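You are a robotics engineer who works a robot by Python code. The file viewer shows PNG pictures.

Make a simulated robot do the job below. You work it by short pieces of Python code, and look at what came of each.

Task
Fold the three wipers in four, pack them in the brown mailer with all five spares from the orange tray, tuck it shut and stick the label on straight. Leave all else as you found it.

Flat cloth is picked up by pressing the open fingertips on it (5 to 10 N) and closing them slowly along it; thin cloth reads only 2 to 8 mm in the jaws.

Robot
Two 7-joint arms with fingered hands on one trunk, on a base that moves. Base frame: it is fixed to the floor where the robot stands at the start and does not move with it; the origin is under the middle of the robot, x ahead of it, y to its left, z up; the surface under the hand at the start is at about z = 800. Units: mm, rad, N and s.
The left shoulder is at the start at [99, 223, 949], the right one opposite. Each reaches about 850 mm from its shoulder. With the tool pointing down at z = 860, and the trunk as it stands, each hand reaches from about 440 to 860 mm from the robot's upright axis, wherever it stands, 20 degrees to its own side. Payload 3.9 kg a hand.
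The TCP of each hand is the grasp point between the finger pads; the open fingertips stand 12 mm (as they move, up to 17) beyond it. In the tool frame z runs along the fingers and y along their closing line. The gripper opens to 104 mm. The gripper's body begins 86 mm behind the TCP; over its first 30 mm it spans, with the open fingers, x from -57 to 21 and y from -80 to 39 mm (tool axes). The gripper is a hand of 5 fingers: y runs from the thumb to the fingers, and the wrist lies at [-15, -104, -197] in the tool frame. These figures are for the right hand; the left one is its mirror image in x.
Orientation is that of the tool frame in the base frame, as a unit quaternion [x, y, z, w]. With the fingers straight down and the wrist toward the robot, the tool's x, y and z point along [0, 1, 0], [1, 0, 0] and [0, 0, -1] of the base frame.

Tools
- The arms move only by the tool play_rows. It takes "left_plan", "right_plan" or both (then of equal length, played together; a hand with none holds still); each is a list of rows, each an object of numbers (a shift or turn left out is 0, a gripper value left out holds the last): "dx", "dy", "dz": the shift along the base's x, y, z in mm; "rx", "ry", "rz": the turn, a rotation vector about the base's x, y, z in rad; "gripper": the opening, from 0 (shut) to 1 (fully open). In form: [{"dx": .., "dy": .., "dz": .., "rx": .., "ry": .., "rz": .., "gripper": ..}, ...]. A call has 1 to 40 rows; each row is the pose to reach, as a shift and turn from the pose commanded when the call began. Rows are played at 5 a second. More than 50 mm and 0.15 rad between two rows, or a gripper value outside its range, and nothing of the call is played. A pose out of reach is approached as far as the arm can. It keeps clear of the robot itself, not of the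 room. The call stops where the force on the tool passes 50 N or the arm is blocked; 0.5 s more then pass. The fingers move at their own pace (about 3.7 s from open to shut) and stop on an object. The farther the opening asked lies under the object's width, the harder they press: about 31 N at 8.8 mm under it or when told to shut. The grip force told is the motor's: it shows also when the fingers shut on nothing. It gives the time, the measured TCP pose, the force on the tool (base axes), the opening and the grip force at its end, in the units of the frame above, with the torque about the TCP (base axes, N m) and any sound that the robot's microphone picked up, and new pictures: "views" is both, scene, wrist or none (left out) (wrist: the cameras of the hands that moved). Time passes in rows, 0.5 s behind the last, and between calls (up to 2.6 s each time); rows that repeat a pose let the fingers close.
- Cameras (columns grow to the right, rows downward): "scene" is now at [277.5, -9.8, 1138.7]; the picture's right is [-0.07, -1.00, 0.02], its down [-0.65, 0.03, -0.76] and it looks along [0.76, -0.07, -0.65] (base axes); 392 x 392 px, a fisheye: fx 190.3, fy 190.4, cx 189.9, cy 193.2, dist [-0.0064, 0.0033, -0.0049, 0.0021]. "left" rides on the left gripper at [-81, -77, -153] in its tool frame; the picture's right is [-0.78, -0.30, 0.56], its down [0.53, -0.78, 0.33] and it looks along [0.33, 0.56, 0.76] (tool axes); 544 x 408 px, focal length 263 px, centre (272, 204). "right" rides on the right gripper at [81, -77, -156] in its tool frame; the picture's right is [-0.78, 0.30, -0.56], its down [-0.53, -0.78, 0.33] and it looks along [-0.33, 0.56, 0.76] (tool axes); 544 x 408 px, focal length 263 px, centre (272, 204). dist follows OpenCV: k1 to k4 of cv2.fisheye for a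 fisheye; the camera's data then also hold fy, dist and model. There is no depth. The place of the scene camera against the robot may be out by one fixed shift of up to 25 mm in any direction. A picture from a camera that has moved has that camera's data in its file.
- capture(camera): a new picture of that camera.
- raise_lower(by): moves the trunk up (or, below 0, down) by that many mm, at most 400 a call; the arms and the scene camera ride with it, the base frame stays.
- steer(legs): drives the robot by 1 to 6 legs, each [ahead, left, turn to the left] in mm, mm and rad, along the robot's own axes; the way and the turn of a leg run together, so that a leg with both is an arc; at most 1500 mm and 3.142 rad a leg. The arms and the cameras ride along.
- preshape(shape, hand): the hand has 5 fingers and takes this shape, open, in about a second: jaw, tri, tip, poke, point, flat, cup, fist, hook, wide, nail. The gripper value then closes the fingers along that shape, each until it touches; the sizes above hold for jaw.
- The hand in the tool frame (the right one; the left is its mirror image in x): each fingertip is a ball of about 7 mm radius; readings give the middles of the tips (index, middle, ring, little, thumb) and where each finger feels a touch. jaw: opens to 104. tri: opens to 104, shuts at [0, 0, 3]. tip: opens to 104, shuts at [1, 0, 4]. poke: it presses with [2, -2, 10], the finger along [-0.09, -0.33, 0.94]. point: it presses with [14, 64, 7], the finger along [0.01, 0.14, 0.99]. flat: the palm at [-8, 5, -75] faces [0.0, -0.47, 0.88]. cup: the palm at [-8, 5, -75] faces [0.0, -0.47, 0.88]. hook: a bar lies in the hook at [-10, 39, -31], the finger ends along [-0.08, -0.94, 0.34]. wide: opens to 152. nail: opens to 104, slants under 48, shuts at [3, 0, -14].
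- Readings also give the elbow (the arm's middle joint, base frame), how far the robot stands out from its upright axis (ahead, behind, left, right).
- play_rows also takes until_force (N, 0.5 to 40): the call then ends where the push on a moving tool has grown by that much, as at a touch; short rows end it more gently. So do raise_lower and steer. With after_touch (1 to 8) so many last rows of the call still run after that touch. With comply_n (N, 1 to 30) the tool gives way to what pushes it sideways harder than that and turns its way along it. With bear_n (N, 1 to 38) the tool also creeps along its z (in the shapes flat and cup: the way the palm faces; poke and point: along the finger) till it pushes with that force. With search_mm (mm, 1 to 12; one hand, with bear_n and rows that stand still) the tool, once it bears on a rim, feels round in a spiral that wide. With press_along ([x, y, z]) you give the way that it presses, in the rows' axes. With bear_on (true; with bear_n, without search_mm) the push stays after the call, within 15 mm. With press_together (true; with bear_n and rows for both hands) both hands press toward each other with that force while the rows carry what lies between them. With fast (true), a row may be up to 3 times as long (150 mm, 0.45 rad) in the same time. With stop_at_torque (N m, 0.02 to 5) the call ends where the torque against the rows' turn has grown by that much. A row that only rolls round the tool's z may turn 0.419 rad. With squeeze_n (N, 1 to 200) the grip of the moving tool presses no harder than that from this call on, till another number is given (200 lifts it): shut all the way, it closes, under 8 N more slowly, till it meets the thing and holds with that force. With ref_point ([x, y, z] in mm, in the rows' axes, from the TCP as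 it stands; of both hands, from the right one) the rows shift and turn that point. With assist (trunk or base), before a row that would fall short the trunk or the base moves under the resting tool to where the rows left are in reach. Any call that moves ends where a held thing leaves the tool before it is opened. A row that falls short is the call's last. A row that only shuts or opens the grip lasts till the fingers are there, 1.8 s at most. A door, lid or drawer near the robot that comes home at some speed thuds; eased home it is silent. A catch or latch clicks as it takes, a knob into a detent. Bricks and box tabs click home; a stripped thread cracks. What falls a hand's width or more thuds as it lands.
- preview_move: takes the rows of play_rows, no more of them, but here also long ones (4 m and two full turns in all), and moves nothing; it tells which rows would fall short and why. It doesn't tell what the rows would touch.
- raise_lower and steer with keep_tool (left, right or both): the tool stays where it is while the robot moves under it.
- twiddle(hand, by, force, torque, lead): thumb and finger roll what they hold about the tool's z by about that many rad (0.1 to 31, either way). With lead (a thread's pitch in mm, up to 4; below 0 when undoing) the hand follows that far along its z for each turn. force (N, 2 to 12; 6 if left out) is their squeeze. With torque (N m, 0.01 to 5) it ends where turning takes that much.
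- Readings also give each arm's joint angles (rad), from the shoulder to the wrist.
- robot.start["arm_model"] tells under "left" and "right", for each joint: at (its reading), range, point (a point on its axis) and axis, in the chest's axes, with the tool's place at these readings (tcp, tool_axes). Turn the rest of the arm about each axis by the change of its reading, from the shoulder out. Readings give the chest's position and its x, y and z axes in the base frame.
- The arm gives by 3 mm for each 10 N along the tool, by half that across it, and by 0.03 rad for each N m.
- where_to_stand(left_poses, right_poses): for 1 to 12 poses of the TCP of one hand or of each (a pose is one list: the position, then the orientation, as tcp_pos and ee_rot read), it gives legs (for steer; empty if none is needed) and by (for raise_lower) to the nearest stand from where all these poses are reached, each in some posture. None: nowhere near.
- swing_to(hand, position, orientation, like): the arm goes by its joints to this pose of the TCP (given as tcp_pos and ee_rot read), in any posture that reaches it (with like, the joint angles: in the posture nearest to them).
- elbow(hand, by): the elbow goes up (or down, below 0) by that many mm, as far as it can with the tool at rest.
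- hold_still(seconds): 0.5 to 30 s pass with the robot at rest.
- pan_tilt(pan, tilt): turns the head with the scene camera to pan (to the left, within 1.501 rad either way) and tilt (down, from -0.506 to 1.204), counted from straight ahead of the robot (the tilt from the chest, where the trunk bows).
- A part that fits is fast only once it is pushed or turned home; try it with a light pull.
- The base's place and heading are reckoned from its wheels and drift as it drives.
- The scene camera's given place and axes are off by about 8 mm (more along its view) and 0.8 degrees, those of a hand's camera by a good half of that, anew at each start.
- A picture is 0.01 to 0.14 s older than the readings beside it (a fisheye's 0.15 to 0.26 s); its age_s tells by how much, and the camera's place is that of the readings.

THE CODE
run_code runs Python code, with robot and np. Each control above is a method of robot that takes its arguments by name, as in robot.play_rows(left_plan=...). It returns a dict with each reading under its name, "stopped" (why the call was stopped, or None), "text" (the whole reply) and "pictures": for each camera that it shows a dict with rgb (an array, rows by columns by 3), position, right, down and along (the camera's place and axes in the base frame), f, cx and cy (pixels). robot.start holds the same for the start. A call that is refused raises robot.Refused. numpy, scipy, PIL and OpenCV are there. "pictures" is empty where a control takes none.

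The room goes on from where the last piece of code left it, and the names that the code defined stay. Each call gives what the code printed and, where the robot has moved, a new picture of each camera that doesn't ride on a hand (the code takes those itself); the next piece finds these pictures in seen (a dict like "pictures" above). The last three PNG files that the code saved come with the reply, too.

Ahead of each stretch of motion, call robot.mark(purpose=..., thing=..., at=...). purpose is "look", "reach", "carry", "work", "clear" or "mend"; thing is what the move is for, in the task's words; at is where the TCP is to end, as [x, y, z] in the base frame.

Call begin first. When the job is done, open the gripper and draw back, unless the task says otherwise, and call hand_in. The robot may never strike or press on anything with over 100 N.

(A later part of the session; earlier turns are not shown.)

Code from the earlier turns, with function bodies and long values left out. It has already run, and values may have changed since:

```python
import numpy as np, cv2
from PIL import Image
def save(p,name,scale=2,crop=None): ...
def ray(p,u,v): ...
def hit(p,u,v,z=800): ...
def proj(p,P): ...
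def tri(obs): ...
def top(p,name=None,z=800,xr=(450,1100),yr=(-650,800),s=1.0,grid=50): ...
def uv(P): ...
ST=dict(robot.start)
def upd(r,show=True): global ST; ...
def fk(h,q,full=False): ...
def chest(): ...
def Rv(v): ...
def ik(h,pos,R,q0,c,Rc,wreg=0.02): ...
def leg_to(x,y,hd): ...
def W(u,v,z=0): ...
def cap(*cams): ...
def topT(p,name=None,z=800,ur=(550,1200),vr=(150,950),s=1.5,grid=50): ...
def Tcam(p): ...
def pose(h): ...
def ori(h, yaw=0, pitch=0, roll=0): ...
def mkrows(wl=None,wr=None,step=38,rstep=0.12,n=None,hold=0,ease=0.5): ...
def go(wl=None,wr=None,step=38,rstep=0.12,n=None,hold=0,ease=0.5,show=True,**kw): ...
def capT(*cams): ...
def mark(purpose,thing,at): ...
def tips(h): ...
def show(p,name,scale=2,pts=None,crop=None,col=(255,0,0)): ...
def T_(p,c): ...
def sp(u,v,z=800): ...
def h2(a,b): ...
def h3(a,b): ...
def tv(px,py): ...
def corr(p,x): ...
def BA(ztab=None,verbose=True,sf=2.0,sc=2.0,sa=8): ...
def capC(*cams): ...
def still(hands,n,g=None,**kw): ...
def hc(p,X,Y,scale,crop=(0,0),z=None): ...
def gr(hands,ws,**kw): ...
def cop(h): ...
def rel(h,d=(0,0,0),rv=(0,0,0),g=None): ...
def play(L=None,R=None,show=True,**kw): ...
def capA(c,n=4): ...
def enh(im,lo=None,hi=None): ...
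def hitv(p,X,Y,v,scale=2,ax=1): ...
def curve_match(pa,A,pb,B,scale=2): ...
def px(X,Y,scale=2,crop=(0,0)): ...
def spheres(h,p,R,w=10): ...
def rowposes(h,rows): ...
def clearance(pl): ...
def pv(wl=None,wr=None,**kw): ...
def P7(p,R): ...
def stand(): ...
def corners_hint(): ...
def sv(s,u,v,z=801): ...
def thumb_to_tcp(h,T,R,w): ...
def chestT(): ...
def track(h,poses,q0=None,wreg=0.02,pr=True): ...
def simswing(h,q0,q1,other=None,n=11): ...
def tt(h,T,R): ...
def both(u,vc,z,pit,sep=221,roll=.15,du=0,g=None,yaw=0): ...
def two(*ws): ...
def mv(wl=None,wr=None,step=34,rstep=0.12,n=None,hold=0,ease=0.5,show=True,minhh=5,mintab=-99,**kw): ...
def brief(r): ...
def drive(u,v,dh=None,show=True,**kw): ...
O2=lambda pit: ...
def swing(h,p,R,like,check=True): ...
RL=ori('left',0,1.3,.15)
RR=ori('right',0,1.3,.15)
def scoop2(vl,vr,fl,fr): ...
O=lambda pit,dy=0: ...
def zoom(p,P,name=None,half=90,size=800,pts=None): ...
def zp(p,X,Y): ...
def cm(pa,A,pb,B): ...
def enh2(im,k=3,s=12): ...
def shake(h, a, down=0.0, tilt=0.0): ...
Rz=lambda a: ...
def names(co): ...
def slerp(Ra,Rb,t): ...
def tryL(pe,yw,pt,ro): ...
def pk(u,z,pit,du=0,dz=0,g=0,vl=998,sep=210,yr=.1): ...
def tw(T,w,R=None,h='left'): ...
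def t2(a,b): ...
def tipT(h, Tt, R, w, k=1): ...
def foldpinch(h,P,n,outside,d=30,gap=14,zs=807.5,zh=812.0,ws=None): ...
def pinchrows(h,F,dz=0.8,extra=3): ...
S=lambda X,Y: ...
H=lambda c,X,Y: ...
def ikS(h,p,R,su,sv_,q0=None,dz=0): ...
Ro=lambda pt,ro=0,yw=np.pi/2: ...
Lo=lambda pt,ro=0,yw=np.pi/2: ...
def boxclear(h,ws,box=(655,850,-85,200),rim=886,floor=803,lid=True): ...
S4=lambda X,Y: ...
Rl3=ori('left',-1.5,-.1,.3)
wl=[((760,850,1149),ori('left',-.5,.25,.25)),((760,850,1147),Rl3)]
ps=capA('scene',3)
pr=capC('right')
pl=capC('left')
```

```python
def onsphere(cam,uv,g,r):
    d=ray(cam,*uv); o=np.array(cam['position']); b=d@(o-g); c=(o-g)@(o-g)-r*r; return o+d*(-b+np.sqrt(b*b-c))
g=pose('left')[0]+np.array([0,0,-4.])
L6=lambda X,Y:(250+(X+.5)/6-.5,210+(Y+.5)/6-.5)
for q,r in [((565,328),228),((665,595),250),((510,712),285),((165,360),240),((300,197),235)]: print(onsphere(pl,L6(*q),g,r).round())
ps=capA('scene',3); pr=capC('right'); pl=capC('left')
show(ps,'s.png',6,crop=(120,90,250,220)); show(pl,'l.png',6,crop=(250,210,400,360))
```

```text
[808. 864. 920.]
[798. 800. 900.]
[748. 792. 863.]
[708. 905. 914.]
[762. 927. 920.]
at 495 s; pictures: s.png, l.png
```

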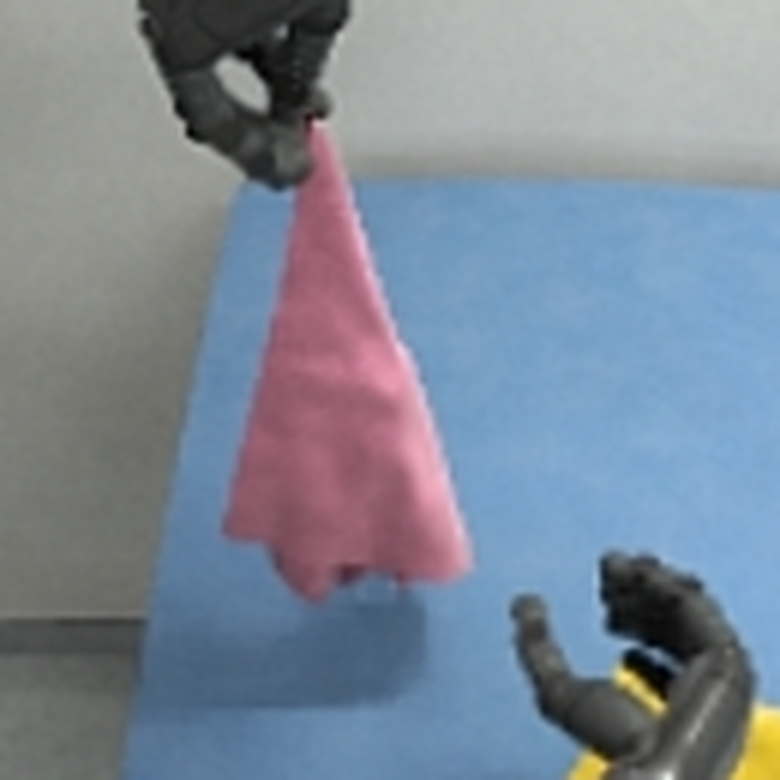

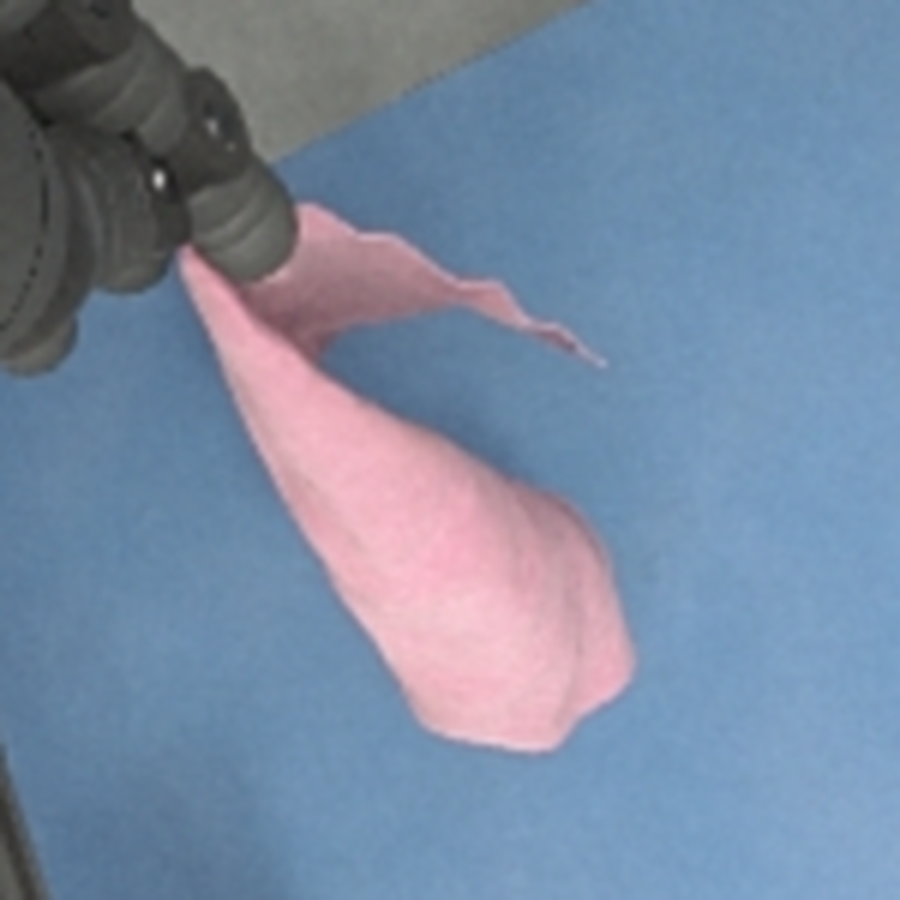

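```python
wl=[((760,850,1147),ori('left',-.75,.15,.4)),((760,850,1147),ori('left',0,.15,.5)),((760,850,1147),ori('left',.6,.1,.55))]
for w in wl: z=w[1][:,2]; print(np.degrees(np.arctan2(z[1],z[0])).round())
mark('mend','pink wiper',(760,850,1147))
mv(wl,None,n=24,ease=1.0)
ps=capA('scene',2); pr=capC('right'); pl=capC('left')
show(ps,'s.png',6,crop=(120,90,250,220)); show(pr,'r.png',2); show(pl,'l.png',2)
```

```text
-28.0
-75.0
-115.0
24 rows hand-hand (189, 9, 3, 0)  table (np.float64(325.4), 23, 'left', 14)
t=500.4 stopped=None
 L uvz[ 759.98  850.27 1148.1 ] z^[-0.23, -0.48, -0.85] y^[0.82, -0.56, 0.1] F[ 0.18  0.13 -0.9 ] w=0.0 g=31.4 q=[1.8, 0.7, -1.6, 1.6, 2.0, -0.9, 0.4]
 R uvz[672.5  735.17 950.  ] z^[0.88, 0.43, -0.2] y^[0.44, -0.9, 0.0] F[-1.21  1.23 -1.2 ] w=29.9 g=0.0 q=[0.1, 0.3, -0.9, 2.2, -1.0, -1.3, 2.5]
at 501 s; pictures: scene, s.png, r.png, l.png
```

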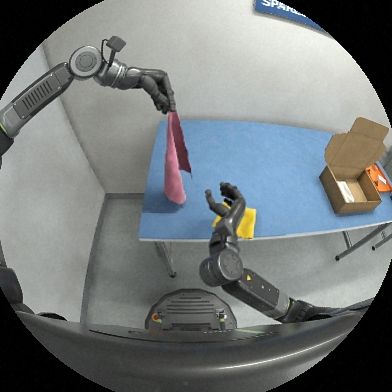

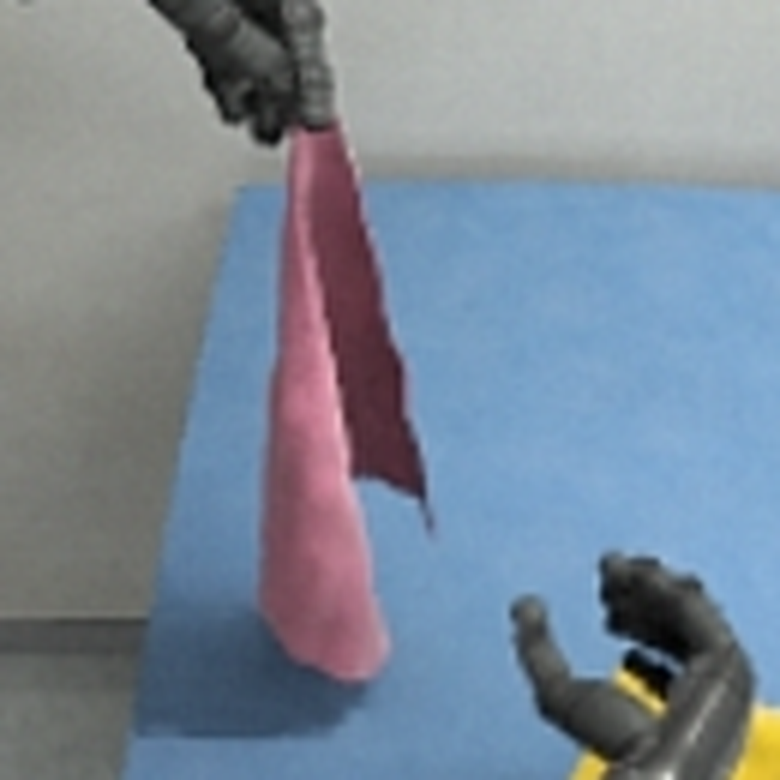

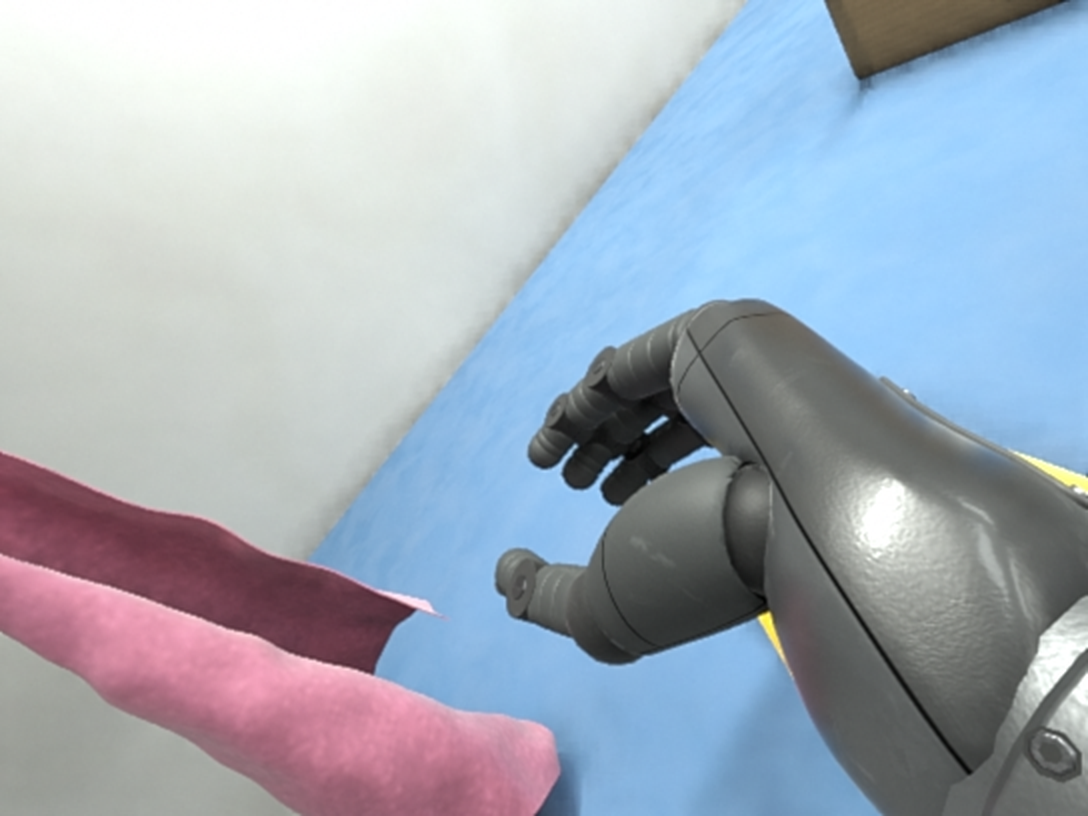

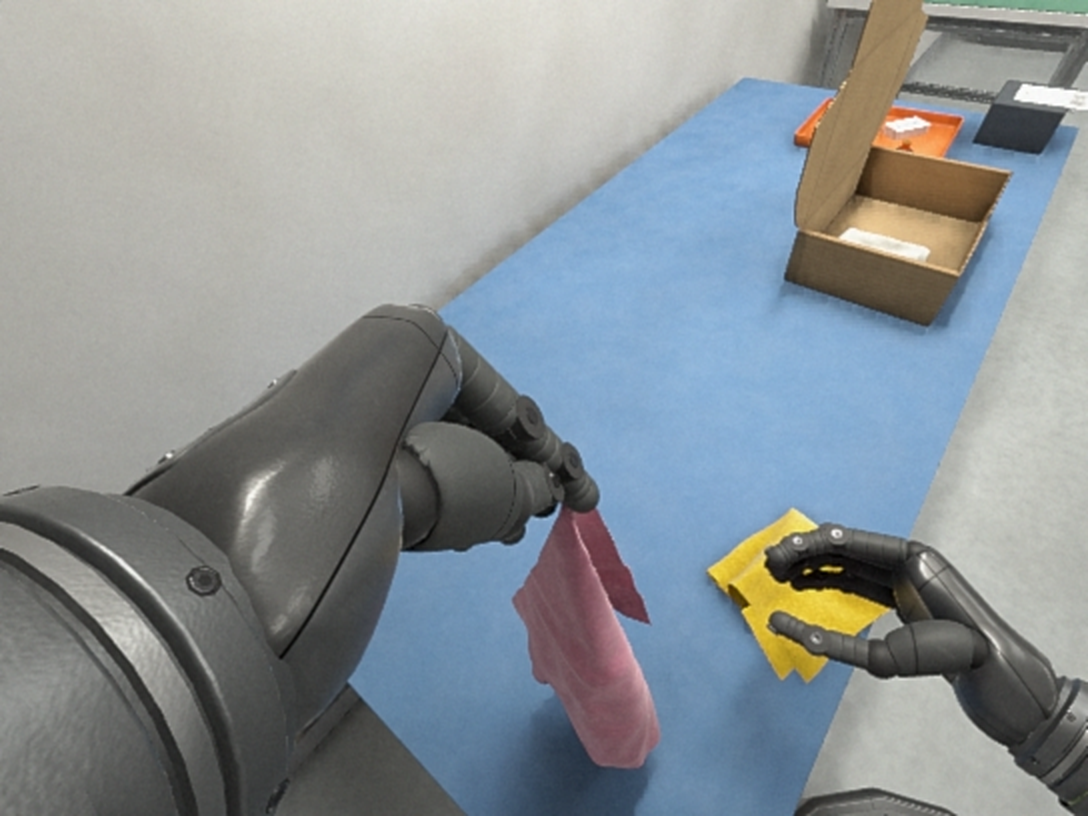

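```python
Z6=lambda X,Y:(120+(X+.5)/6-.5,90+(Y+.5)/6-.5)
print(tri([H(pr,447,618),H(pl,650,623),(ps,*Z6(436,540))]))
ps,pl,pr=capC('scene','left','right')
a=zoom(pl,(750,805,925),None,70,600); b=zoom(pr,(750,805,925),None,70,600); c=zoom(ps,(750,805,925),None,70,600)
Image.fromarray(np.hstack([a,b,c])).save('z.png')
```

```text
(array([737.67, 799.87, 912.65]), [0.5683406833910118, 0.38008376296426793, 0.7352577941463181])
at 503 s; pictures: z.png
```

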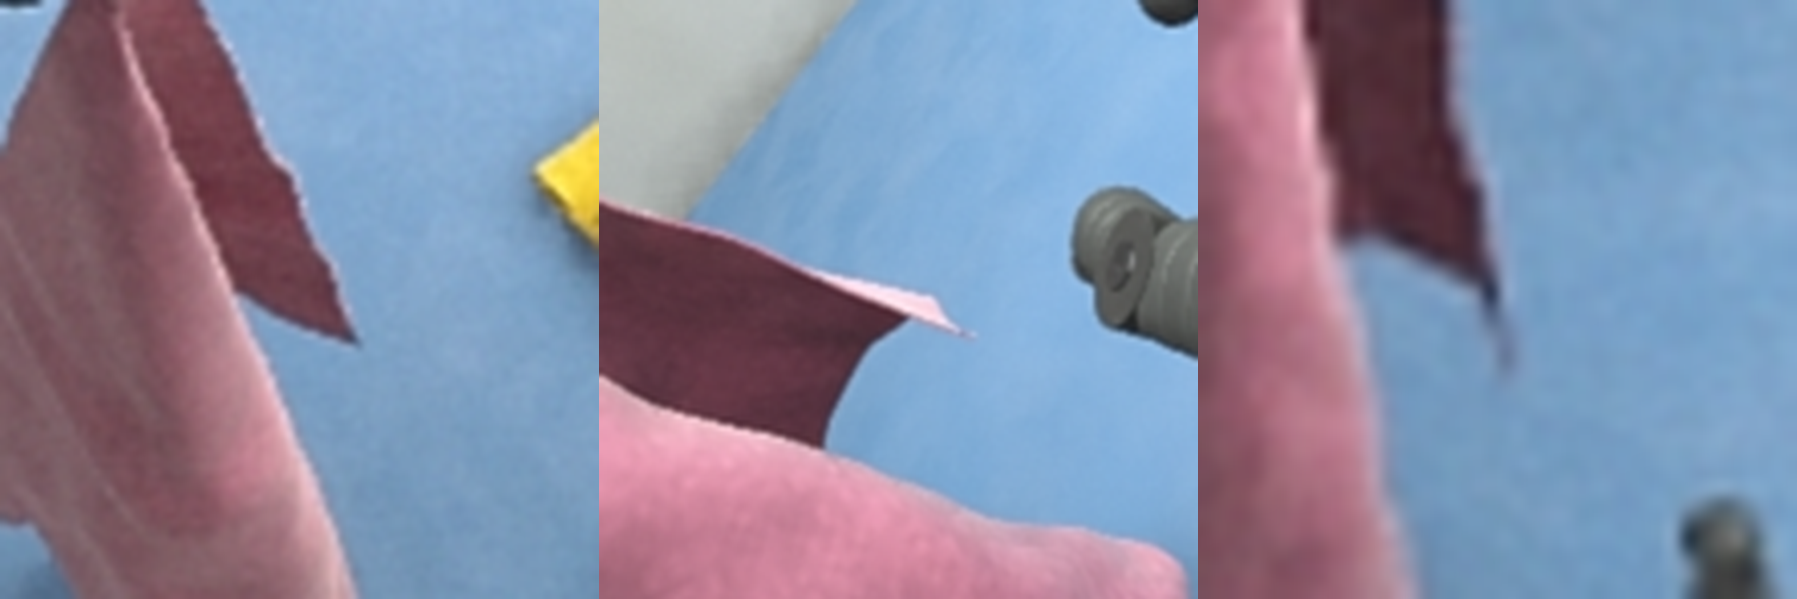

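```python
Cn,res=tri([zp(pl,360,346),zp(pr,975-599,337),zp(ps,1510-1198,372)]); print(Cn.round(1),res)
# points on the two hems
print(tri([zp(pl,290,312),zp(ps,1478-1198,288)]), tri([zp(pl,290,312),zp(pr,905-599,318)]))
print(tri([zp(pl,290,170),zp(pr,735-599,240)]), tri([zp(pl,315,258),zp(pr,850-599,282)]))
print(tri([zp(pl,240,292),zp(pr,865-599,352)]))
```

```text
[736.7 801.8 913.6] [1.253537287120729, 2.0133230465789995, 2.7291316826184544]
(array([750.09, 810.51, 932.27]), [0.21782694696456978, 0.2153398405591821]) (array([751.64, 807.88, 921.29]), [0.3986217787014094, 0.3986436701445844])
(array([756.95, 803.94, 969.65]), [8.379087944260272, 8.379260727197163]) (array([749.07, 803.03, 941.81]), [3.341205270295578, 3.3412258686920877])
(array([760.75, 816.36, 922.56]), [5.7262458257262745, 5.726289424929735])
at 503 s; pictures: none, as the robot has not moved
```

```python
ps,pl,pr=capC('scene','left','right')
Tg=np.array([745,803.5,927.7])
pts=[]
for a,hd in [(.45,0)]:
    R=shake('right',a,.2)
    S,r=spheres('right',Tg,R,30)
    print(np.c_[S,r].round())
show(ps,'s.png',6,S,crop=(120,90,250,220)); show(pl,'l.png',4,S,crop=(230,230,430,408)); show(pr,'r.png',2,S)
```

```text
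[[ 576.  816. 1045.   27.]
 [ 568.  812. 1015.   14.]
 [ 559.  812.  986.   14.]
 [ 523.  812.  952.   55.]
 [ 568.  802.  945.   45.]
 [ 615.  791.  935.   42.]
 [ 650.  771.  931.   40.]
 [ 687.  755.  943.   22.]
 [ 680.  752.  908.   22.]
 [ 730.  758.  940.   11.]
 [ 726.  757.  920.   11.]
 [ 717.  757.  896.   11.]
 [ 759.  786.  933.    8.]
 [ 756.  784.  916.    8.]
 [ 750.  781.  900.    8.]
 [ 738.  772.  889.    8.]
 [ 738.  825.  927.    9.]
 [ 708.  823.  930.   12.]
 [ 670.  811.  936.   22.]]
at 503 s; pictures: s.png, l.png, r.png
```

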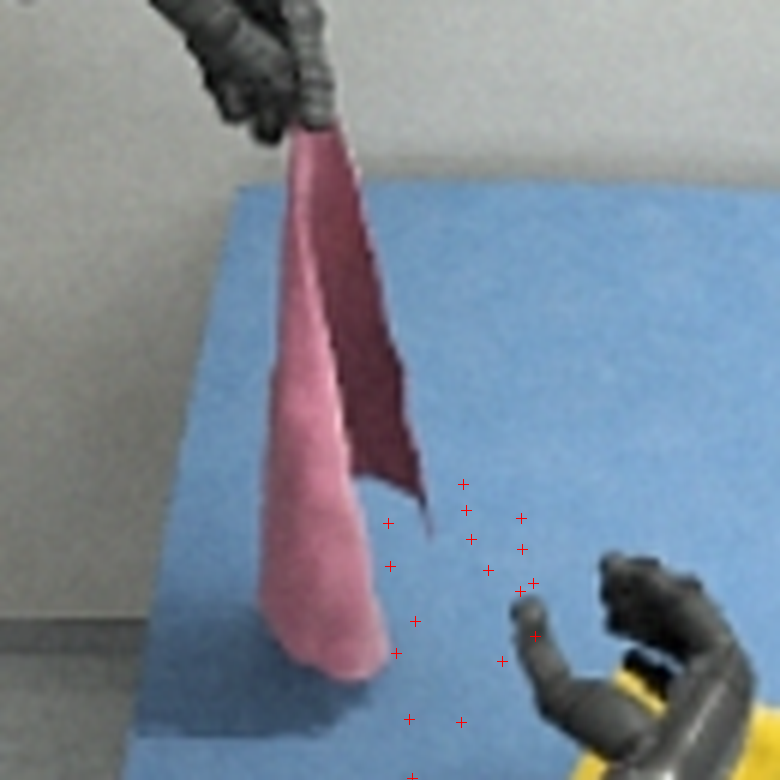

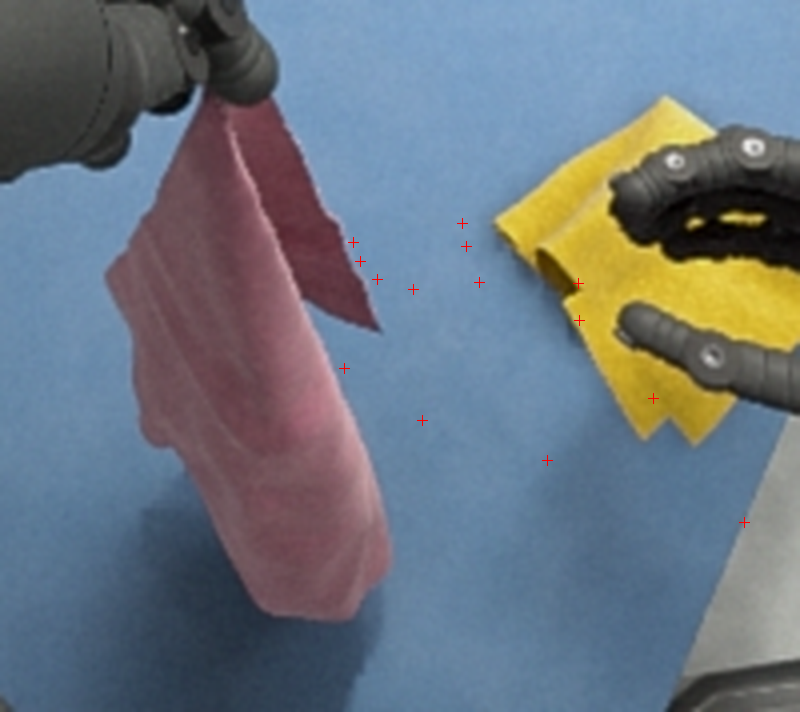

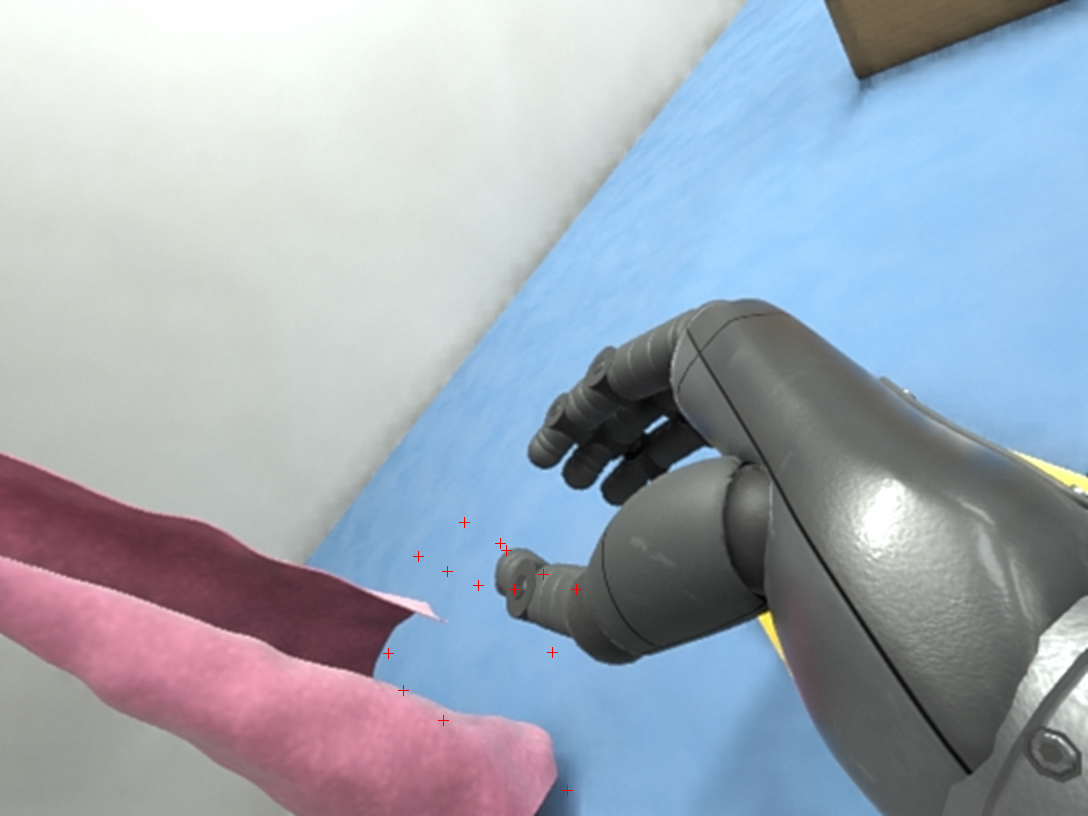

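```python
RRh=shake('right',.6,.2)
mark('mend','pink wiper',(745,803,928))
mv(None,[((712,778,935),RRh,27),((745.5,802.5,927.7),RRh,27)],step=22)
ps,pl,pr=capC('scene','left','right')
a=zoom(pl,(745,803,925),None,60,600); b=zoom(pr,(745,803,925),None,60,600); c=zoom(ps,(745,803,925),None,60,600)
Image.fromarray(np.hstack([a,b,c])).save('z.png')
```

```text
6 rows hand-hand (177, 5, 16, 0)  table (np.float64(81.2), 5, 'right', 15)
t=505.2 stopped=None
 L uvz[ 760.41  850.13 1147.7 ] z^[-0.23, -0.48, -0.85] y^[0.82, -0.56, 0.1] F[ 0.18  0.13 -0.7 ] w=0.0 g=31.1 q=[1.8, 0.7, -1.6, 1.6, 2.0, -0.9, 0.4]
 R uvz[745.02 802.42 927.5 ] z^[0.81, 0.55, -0.2] y^[0.56, -0.83, -0.0] F[-1.22  1.32 -0.8 ] w=27.0 g=0.1 q=[0.3, 0.2, -0.9, 2.0, -0.9, -1.2, 2.5]
at 505 s; pictures: scene, z.png
```

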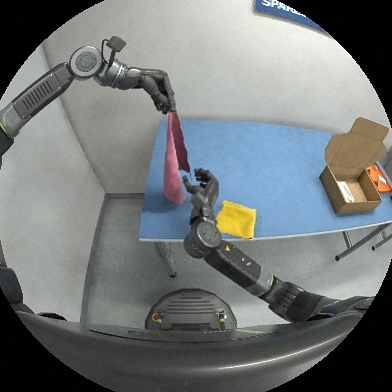

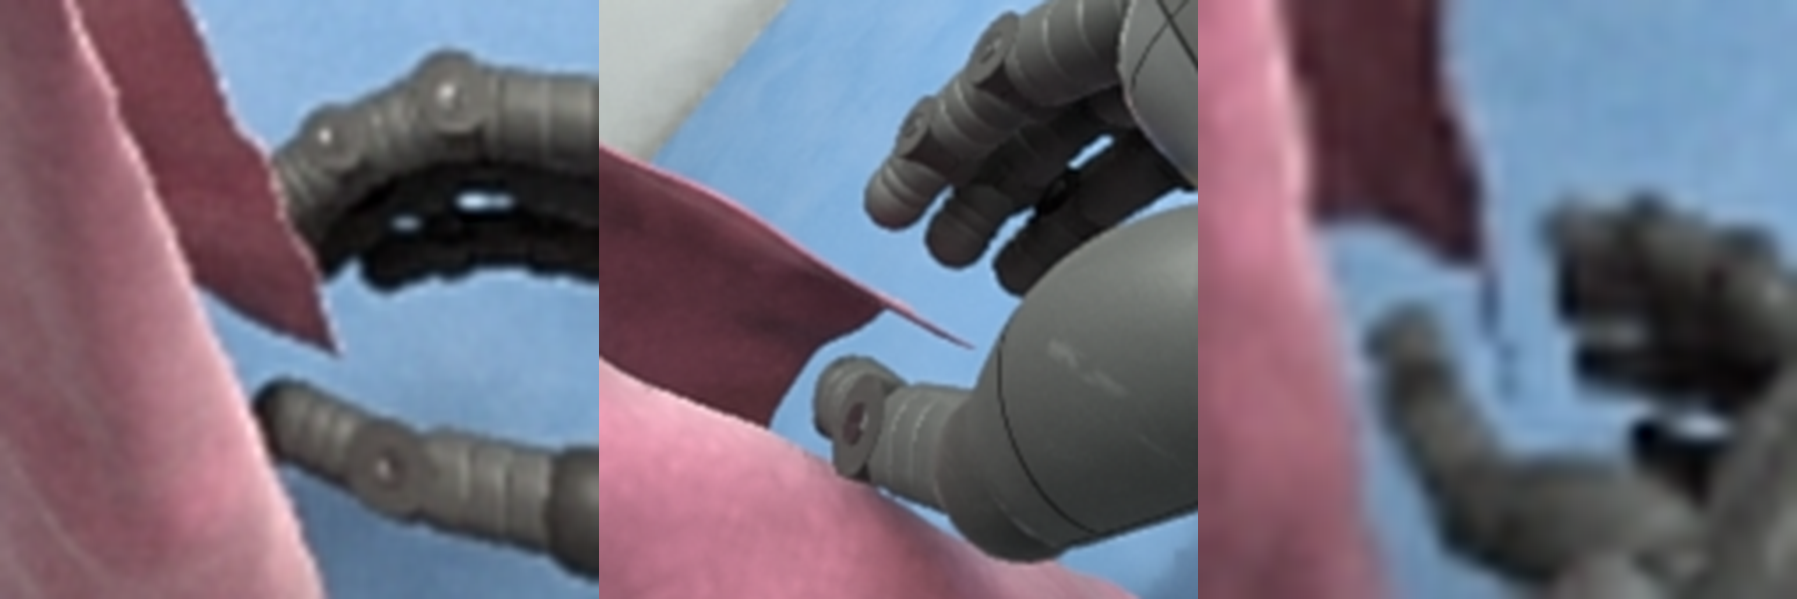

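```python
p,R=pose('right')
Cn,res=tri([zp(pl,342,355),zp(pr,976-599,349),zp(ps,1512-1198,392)]); print(Cn.round(1),res,(R.T@(Cn-p)).round(1))
Cn,res=tri([zp(pr,885-599,310),zp(ps,1480-1198,268)]); print(Cn.round(1),res,(R.T@(Cn-p)).round(1))
tc=p+R@np.array([-2,0,3.5])
a=zoom(pl,(745,803,925),None,60,600,[tc]); b=zoom(pr,(745,803,925),None,60,600,[tc]); c=zoom(ps,(745,803,925),None,60,600,[tc])
Image.fromarray(np.hstack([a,b,c])).save('z.png')
# hem points seen by left cam, cut with the jaw's mid plane
for q in [(342,355),(320,275),(275,175),(270,330),(200,285)]:
    d=ray(*zp(pl,*q)); o=pl['position']; n=R[:,1]; X=o+d*((p-o)@n)/(d@n); print((R.T@(X-p)).round(1))
```

```text
[735.7 802.  910.1] [0.559918055489197, 1.3906883246601593, 1.233081711968767] [-18.6  -4.8  -4.3]
[780.6 810.1 900.4] [0.37688700197880876, 0.3748348479909769] [-19.9  13.7  38.5]
[-35.6   0.   -2.3]
[12.2  0.  -4.9]
[61.8  0.  -4.5]
[-19.2  -0.   10.3]
[ 8.1  0.  19.6]
at 505 s; pictures: z.png
```

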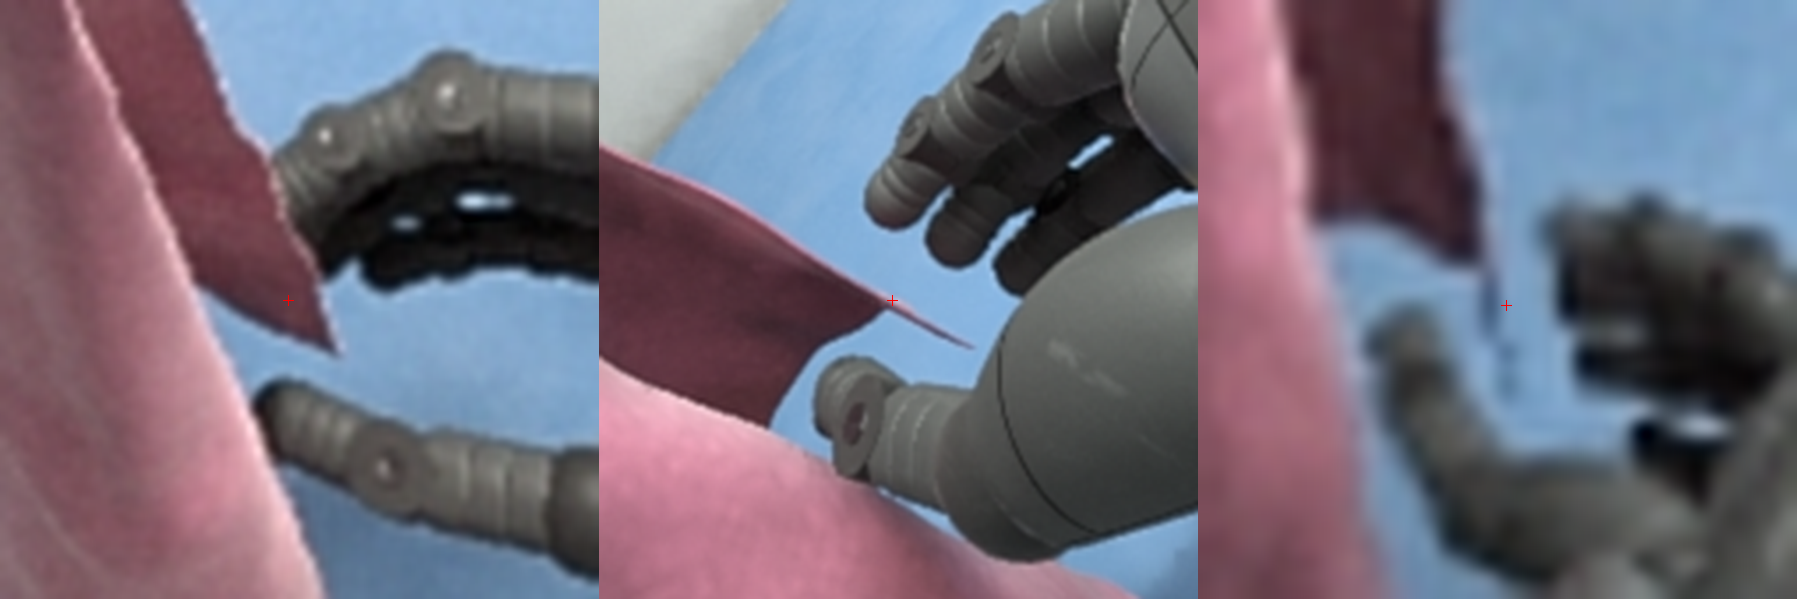

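```python
d=R@np.array([-7,-2,2.5])
mark('mend','pink wiper',p+d)
rows=[rel('right',d*min(1,i/2),g=(20 if i<2 else 0)) for i in range(1,9)]
play(None,rows)
ps,pl,pr=capC('scene','left','right')
a=zoom(pl,(745,803,925),None,60,600); b=zoom(pr,(745,803,925),None,60,600); c=zoom(ps,(745,803,925),None,60,600)
Image.fromarray(np.hstack([a,b,c])).save('z.png'); print(tips('right').round(1))
```

```text
t=507.2 stopped=None
 L uvz[ 760.31  850.12 1147.1 ] z^[-0.23, -0.48, -0.85] y^[0.82, -0.56, 0.1] F[-0.05 -0.31 -2.4 ] w=0.0 g=30.8 q=[1.8, 0.7, -1.6, 1.6, 2.0, -0.9, 0.4]
 R uvz[744.75 804.81 921.1 ] z^[0.81, 0.55, -0.2] y^[0.56, -0.83, -0.0] F[-1.44  1.39  0.  ] w=0.0 g=31.0 q=[0.3, 0.2, -0.9, 1.9, -0.9, -1.1, 2.6]
  > left_mean force: [0.08, 0.02, -1.02]
  > right_mean force: [-0.77, 1.35, -0.6]
[[749.9 806.8 926.4]
 [747.6 804.  910.4]
 [740.1 801.1 894.9]
 [729.7 792.1 882.3]
 [744.2 810.6 919. ]]
at 508 s; pictures: scene, z.png
```

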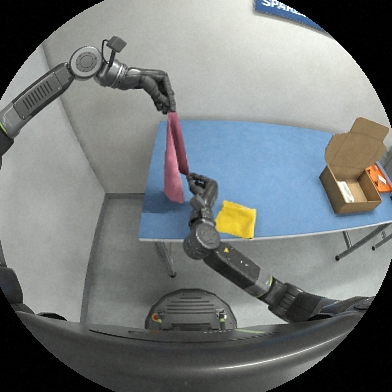

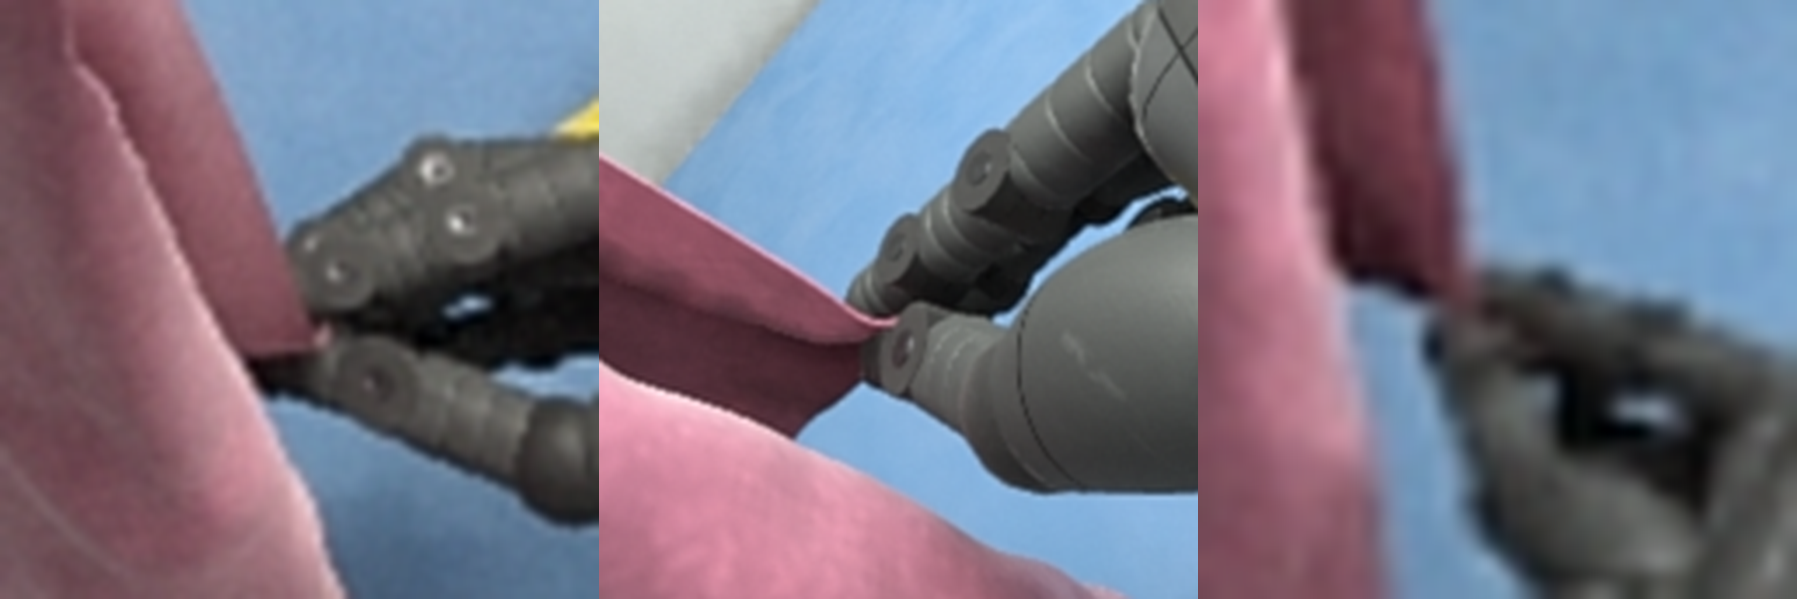

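```python
pl0,Rl0=pose('left'); pr0,Rr0=pose('right')
Lf,Rf=pk(672,1085,.1,vl=988,sep=212)
wl=[];wr=[]
m0=(pl0+pr0)/2; m1=(np.array(Lf[0])+Rf[0])/2; r0=pl0-pr0; a0=np.arctan2(r0[2],r0[1])
for t,rad in [(.12,218),(.4,208),(.7,208),(1,212)]:
    a=a0*(1-t); r=np.array([r0[0]*(1-t),rad*np.cos(a),rad*np.sin(a)]); m=m0+(m1-m0)*t+np.array([0,0,18*np.sin(np.pi*t)])
    wl.append((m+r/2,slerp(Rl0,Lf[1],t))); wr.append((m-r/2,slerp(Rr0,Rf[1],t)))
    print((m+r/2).round(),(m-r/2).round())
pv(wl,wr,step=26)
```

```text
[ 750.  873. 1149.] [736. 795. 945.]
[ 725.  920. 1148.] [716. 779. 995.]
[ 698.  961. 1126.] [ 694.  770. 1043.]
[ 672.  988. 1085.] [ 672.  776. 1085.]
15 rows: every row is in reach || hand-hand (49, 14, 0, 0)  table (np.float64(83.8), 0, 'right', 15)
at 508 s; pictures: scene
```

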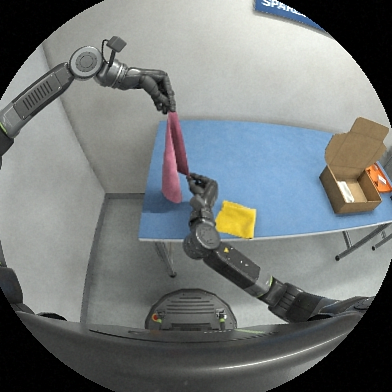

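```python
mark('mend','pink wiper',(672,988,1085))
mv(wl,wr,step=26)
ps,pl,pr=capC('scene','left','right')
show(ps,'s.png',5,crop=(70,90,250,270)); show(pr,'r.png',2); show(pl,'l.png',2)
```

```text
15 rows hand-hand (49, 14, 0, 0)  table (np.float64(83.8), 0, 'right', 15)
t=511.7 stopped=None
 L uvz[ 671.93  987.93 1085.5 ] z^[0.1, -0.15, -0.98] y^[0.99, -0.0, 0.1] F[ 0.04  0.41 -0.2 ] w=0.0 g=30.8 q=[2.2, 1.0, -1.9, 2.3, 1.2, -1.2, 1.4]
 R uvz[ 672.12  776.32 1084.5 ] z^[0.08, 0.16, -0.98] y^[0.99, 0.09, 0.09] F[ 0.82 -0.68  0.1 ] w=0.0 g=31.0 q=[1.3, 0.4, -0.9, 2.2, 0.9, -1.9, 1.3]
at 512 s; pictures: scene, s.png, r.png, l.png
```

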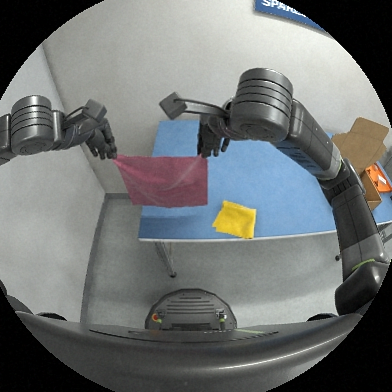

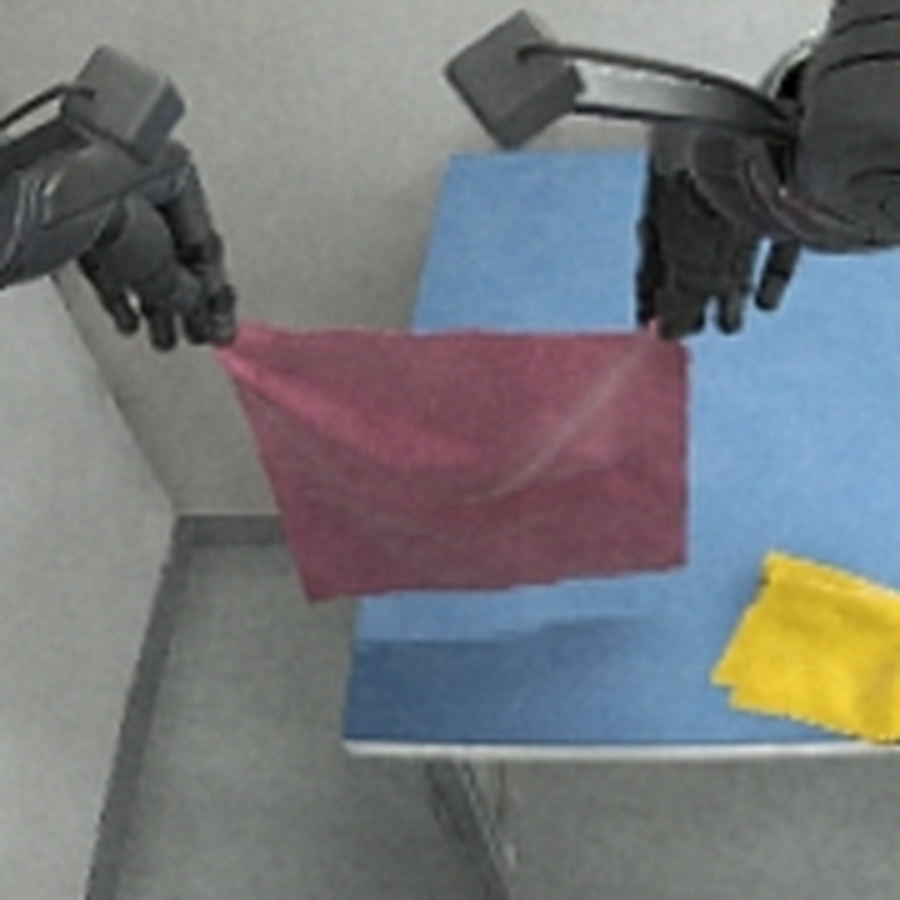

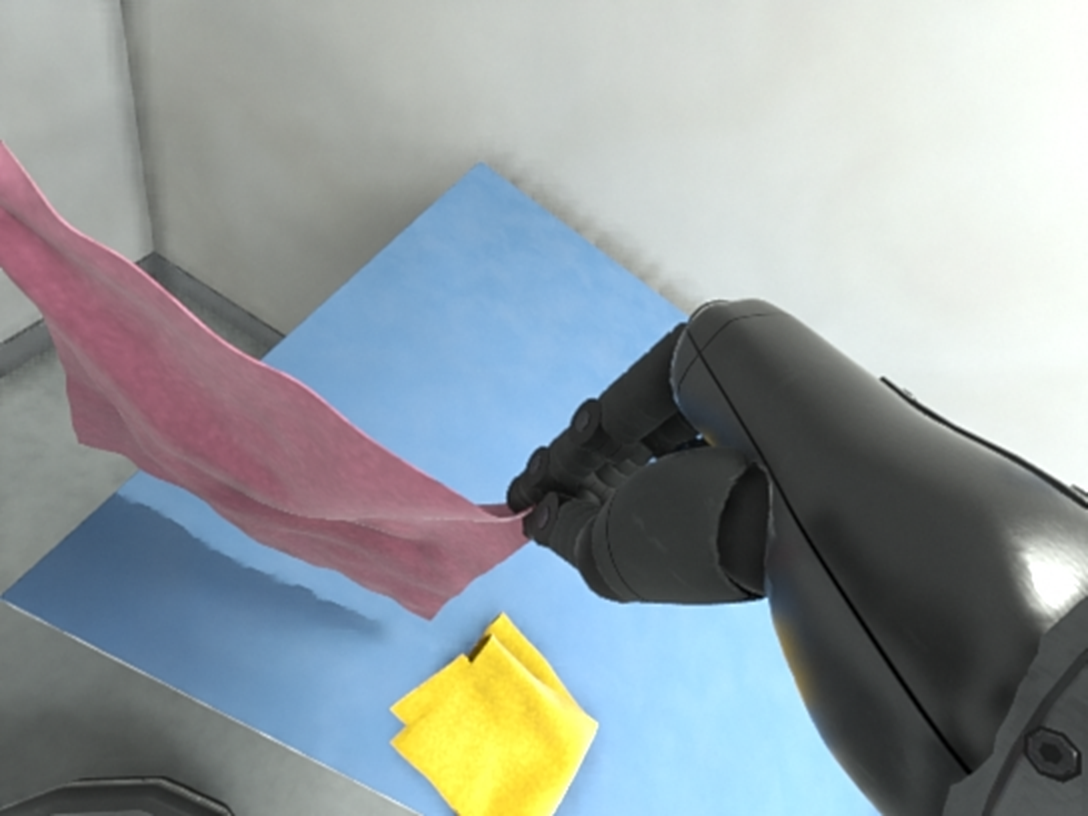

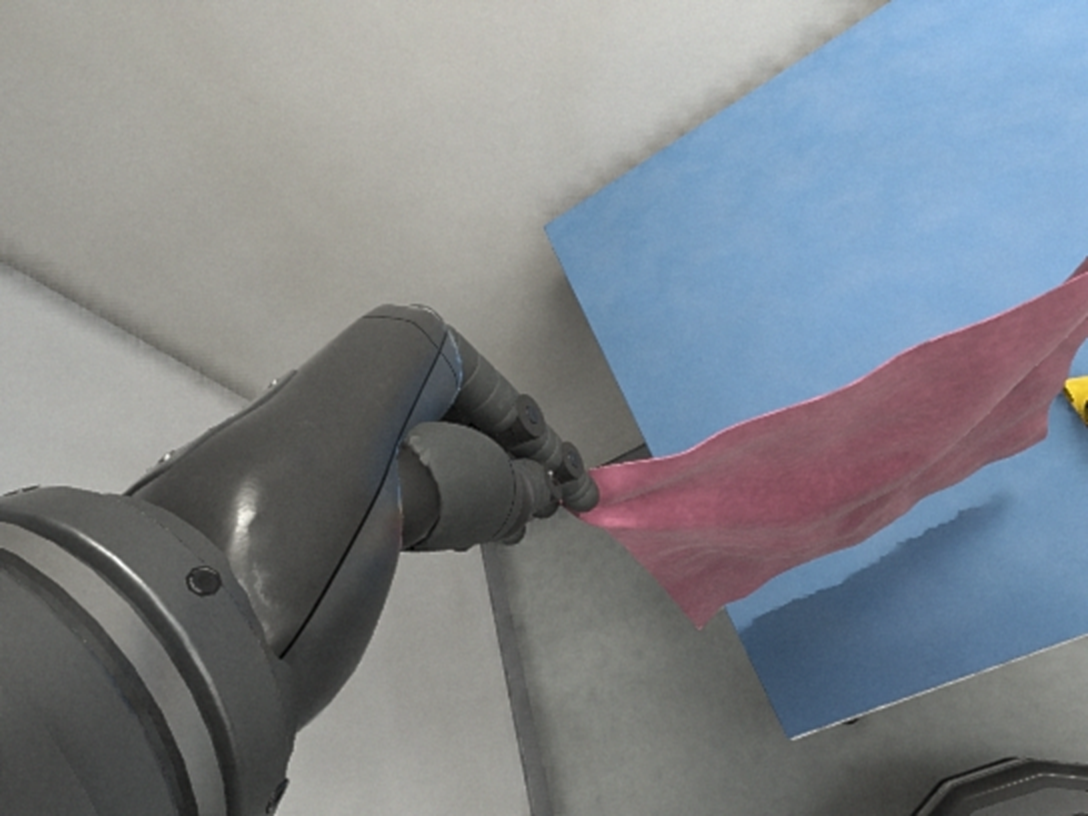

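```python
S5=lambda X,Y:(ps,70+(X+.5)/5-.5,90+(Y+.5)/5-.5)
print('BL',tri([S5(310,602),H(pr,78,443),H(pl,700,629)]))
print('BR',tri([S5(687,564),H(pr,430,619),H(pl,1046,438)]))
print('table corner',tri([S5(344,740),H(pr,2,596),H(pl,791,739)]), hit(*H(pr,2,596),800.2), hit(*H(pl,791,739),800.2))
print(tips('left').round(1)); print(tips('right').round(1)); print(stand())
```

```text
BL (array([669.24, 999.97, 846.1 ]), [1.0316824141169756, 5.041746796758037, 4.127238101565361])
BR (array([681.54, 754.41, 869.94]), [0.4535399513161701, 1.241251776311438, 0.8689932145184052])
table corner (array([590.37, 978.75, 799.87]), [1.3121723040210138, 1.3282303925966477, 0.8396408134991706]) [591.12 979.8  800.2 ] [589.55 978.96 800.2 ]
[[ 669.1  982.  1083.9]
 [ 677.   999.  1077.2]
 [ 672.8 1015.5 1080.1]
 [ 673.6 1031.3 1091.5]
 [ 681.8  989.8 1087.1]]
[[ 673.3  784.  1081.4]
 [ 676.6  765.4 1077.7]
 [ 675.4  749.8 1081.1]
 [ 677.9  733.5 1089.8]
 [ 670.3  774.6 1082.9]]
(array([249.22, 812.13,   0.  ]), 0.010000000000000009)
at 512 s; pictures: none, as the robot has not moved
```

```python
def reachS(h,poses,su,sv_,dz=0,q0=None,pr=True):
    c,Rc=chestT(); s=stand()[0]; c=c+np.array([su-s[0],sv_-s[1],dz]); q=np.array(ST[h+'_joint angles'] if q0 is None else q0,float); out=[]
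    for i,(p,R,*_) in enumerate(poses):
        q,e,er,m=ik(h,np.array(p,float),R,q,c,Rc,0.02); out.append((q,e,er))
        if pr: print(i,np.round(q,2).tolist(),f'e={e:.0f},{er:.2f}',np.round(m,2) if np.ndim(m)==0 else '')
    return out
print([j['range'] for j in robot.start['arm_model']['left']['joints']] if 'joints' in robot.start['arm_model']['left'] else robot.start['arm_model']['left'].keys())
print('left edge scoop')
ps_=[((600,1040,860),ori('left',.8,.9,0)),tw((628,1000,765),50),tw((628,988,766),50),tw((628,990,790),50),((628,985,824),Lo(1.15,-.2)),((628,930,885),Lo(.6)),((628,842,872),Lo(-.1)),((628,775,831),Lo(-.68))]
for dz in (0,-110): print(dz); reachS('left',ps_,140,815,dz)
print('front scoop'); 
for dz in (0,-110): reachS('right',[tw((572,820,762),50,RR,'right'),tw((578,820,790),50,RR,'right')],140,815,dz); reachS('left',[tw((572,820,762),50,RL,'left'),tw((578,820,790),50,RL,'left')],140,815,dz)
```

```text
dict_keys(['at', 'range', 'point', 'axis', 'slides', 'tcp', 'tool_axes'])
left edge scoop
0
0 [0.59, 1.19, -1.23, 1.72, 0.68, 0.55, 0.35] e=0,0.00 
1 [0.8, 0.44, -1.18, 0.36, -0.03, 1.72, 0.84] e=0,0.00 
2 [0.77, 0.45, -1.11, 0.44, -0.1, 1.66, 0.85] e=0,0.00 
3 [0.74, 0.55, -1.08, 0.66, -0.1, 1.55, 0.89] e=0,0.00 
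4 [0.74, 0.6, -1.08, 0.74, -0.12, 1.49, 0.91] e=0,0.00 
5 [1.06, 0.76, -1.27, 1.29, -0.62, 1.04, 1.54] e=0,0.00 
6 [1.4, 0.44, -1.57, 1.41, -1.38, 1.02, 2.42] e=0,0.00 
7 [1.4, -0.14, -1.69, 0.88, -1.69, 1.41, 2.61] e=0,0.00 
-110
0 [0.82, 1.37, -1.25, 1.97, 0.74, 0.38, 0.47] e=0,0.00 
1 [0.8, 0.79, -1.15, 1.07, 0.02, 1.33, 0.98] e=0,0.00 
2 [0.74, 0.76, -1.03, 1.1, -0.07, 1.3, 1.02] e=0,0.00 
3 [0.74, 0.8, -0.99, 1.18, -0.08, 1.26, 1.07] e=0,0.00 
4 [0.76, 0.82, -0.99, 1.21, -0.12, 1.23, 1.1] e=0,0.00 
5 [1.28, 0.85, -1.32, 1.45, -0.58, 1.03, 1.75] e=0,0.00 
6 [1.71, 0.45, -1.7, 1.46, -1.13, 1.06, 2.46] e=0,0.00 
7 [1.68, -0.11, -1.78, 1.0, -1.4, 1.46, 2.64] e=0,0.00 
front scoop
0 [0.34, 0.28, -1.36, 1.38, -1.73, -1.31, 2.16] e=0,0.00 
1 [0.3, 0.3, -1.26, 1.49, -1.76, -1.21, 2.09] e=0,0.00 
0 [0.37, 0.31, -1.41, 1.39, -1.71, -1.32, 2.17] e=0,0.00 
1 [0.3, 0.32, -1.27, 1.5, -1.75, -1.2, 2.1] e=0,0.00 
0 [0.33, 0.37, -1.25, 1.8, -1.6, -1.16, 1.82] e=0,0.00 
1 [0.27, 0.34, -1.12, 1.88, -1.6, -1.04, 1.73] e=0,0.00 
0 [0.37, 0.4, -1.3, 1.81, -1.57, -1.19, 1.83] e=0,0.00 
1 [0.27, 0.36, -1.13, 1.89, -1.59, -1.03, 1.75] e=0,0.00
at 512 s; pictures: none, as the robot has not moved
```

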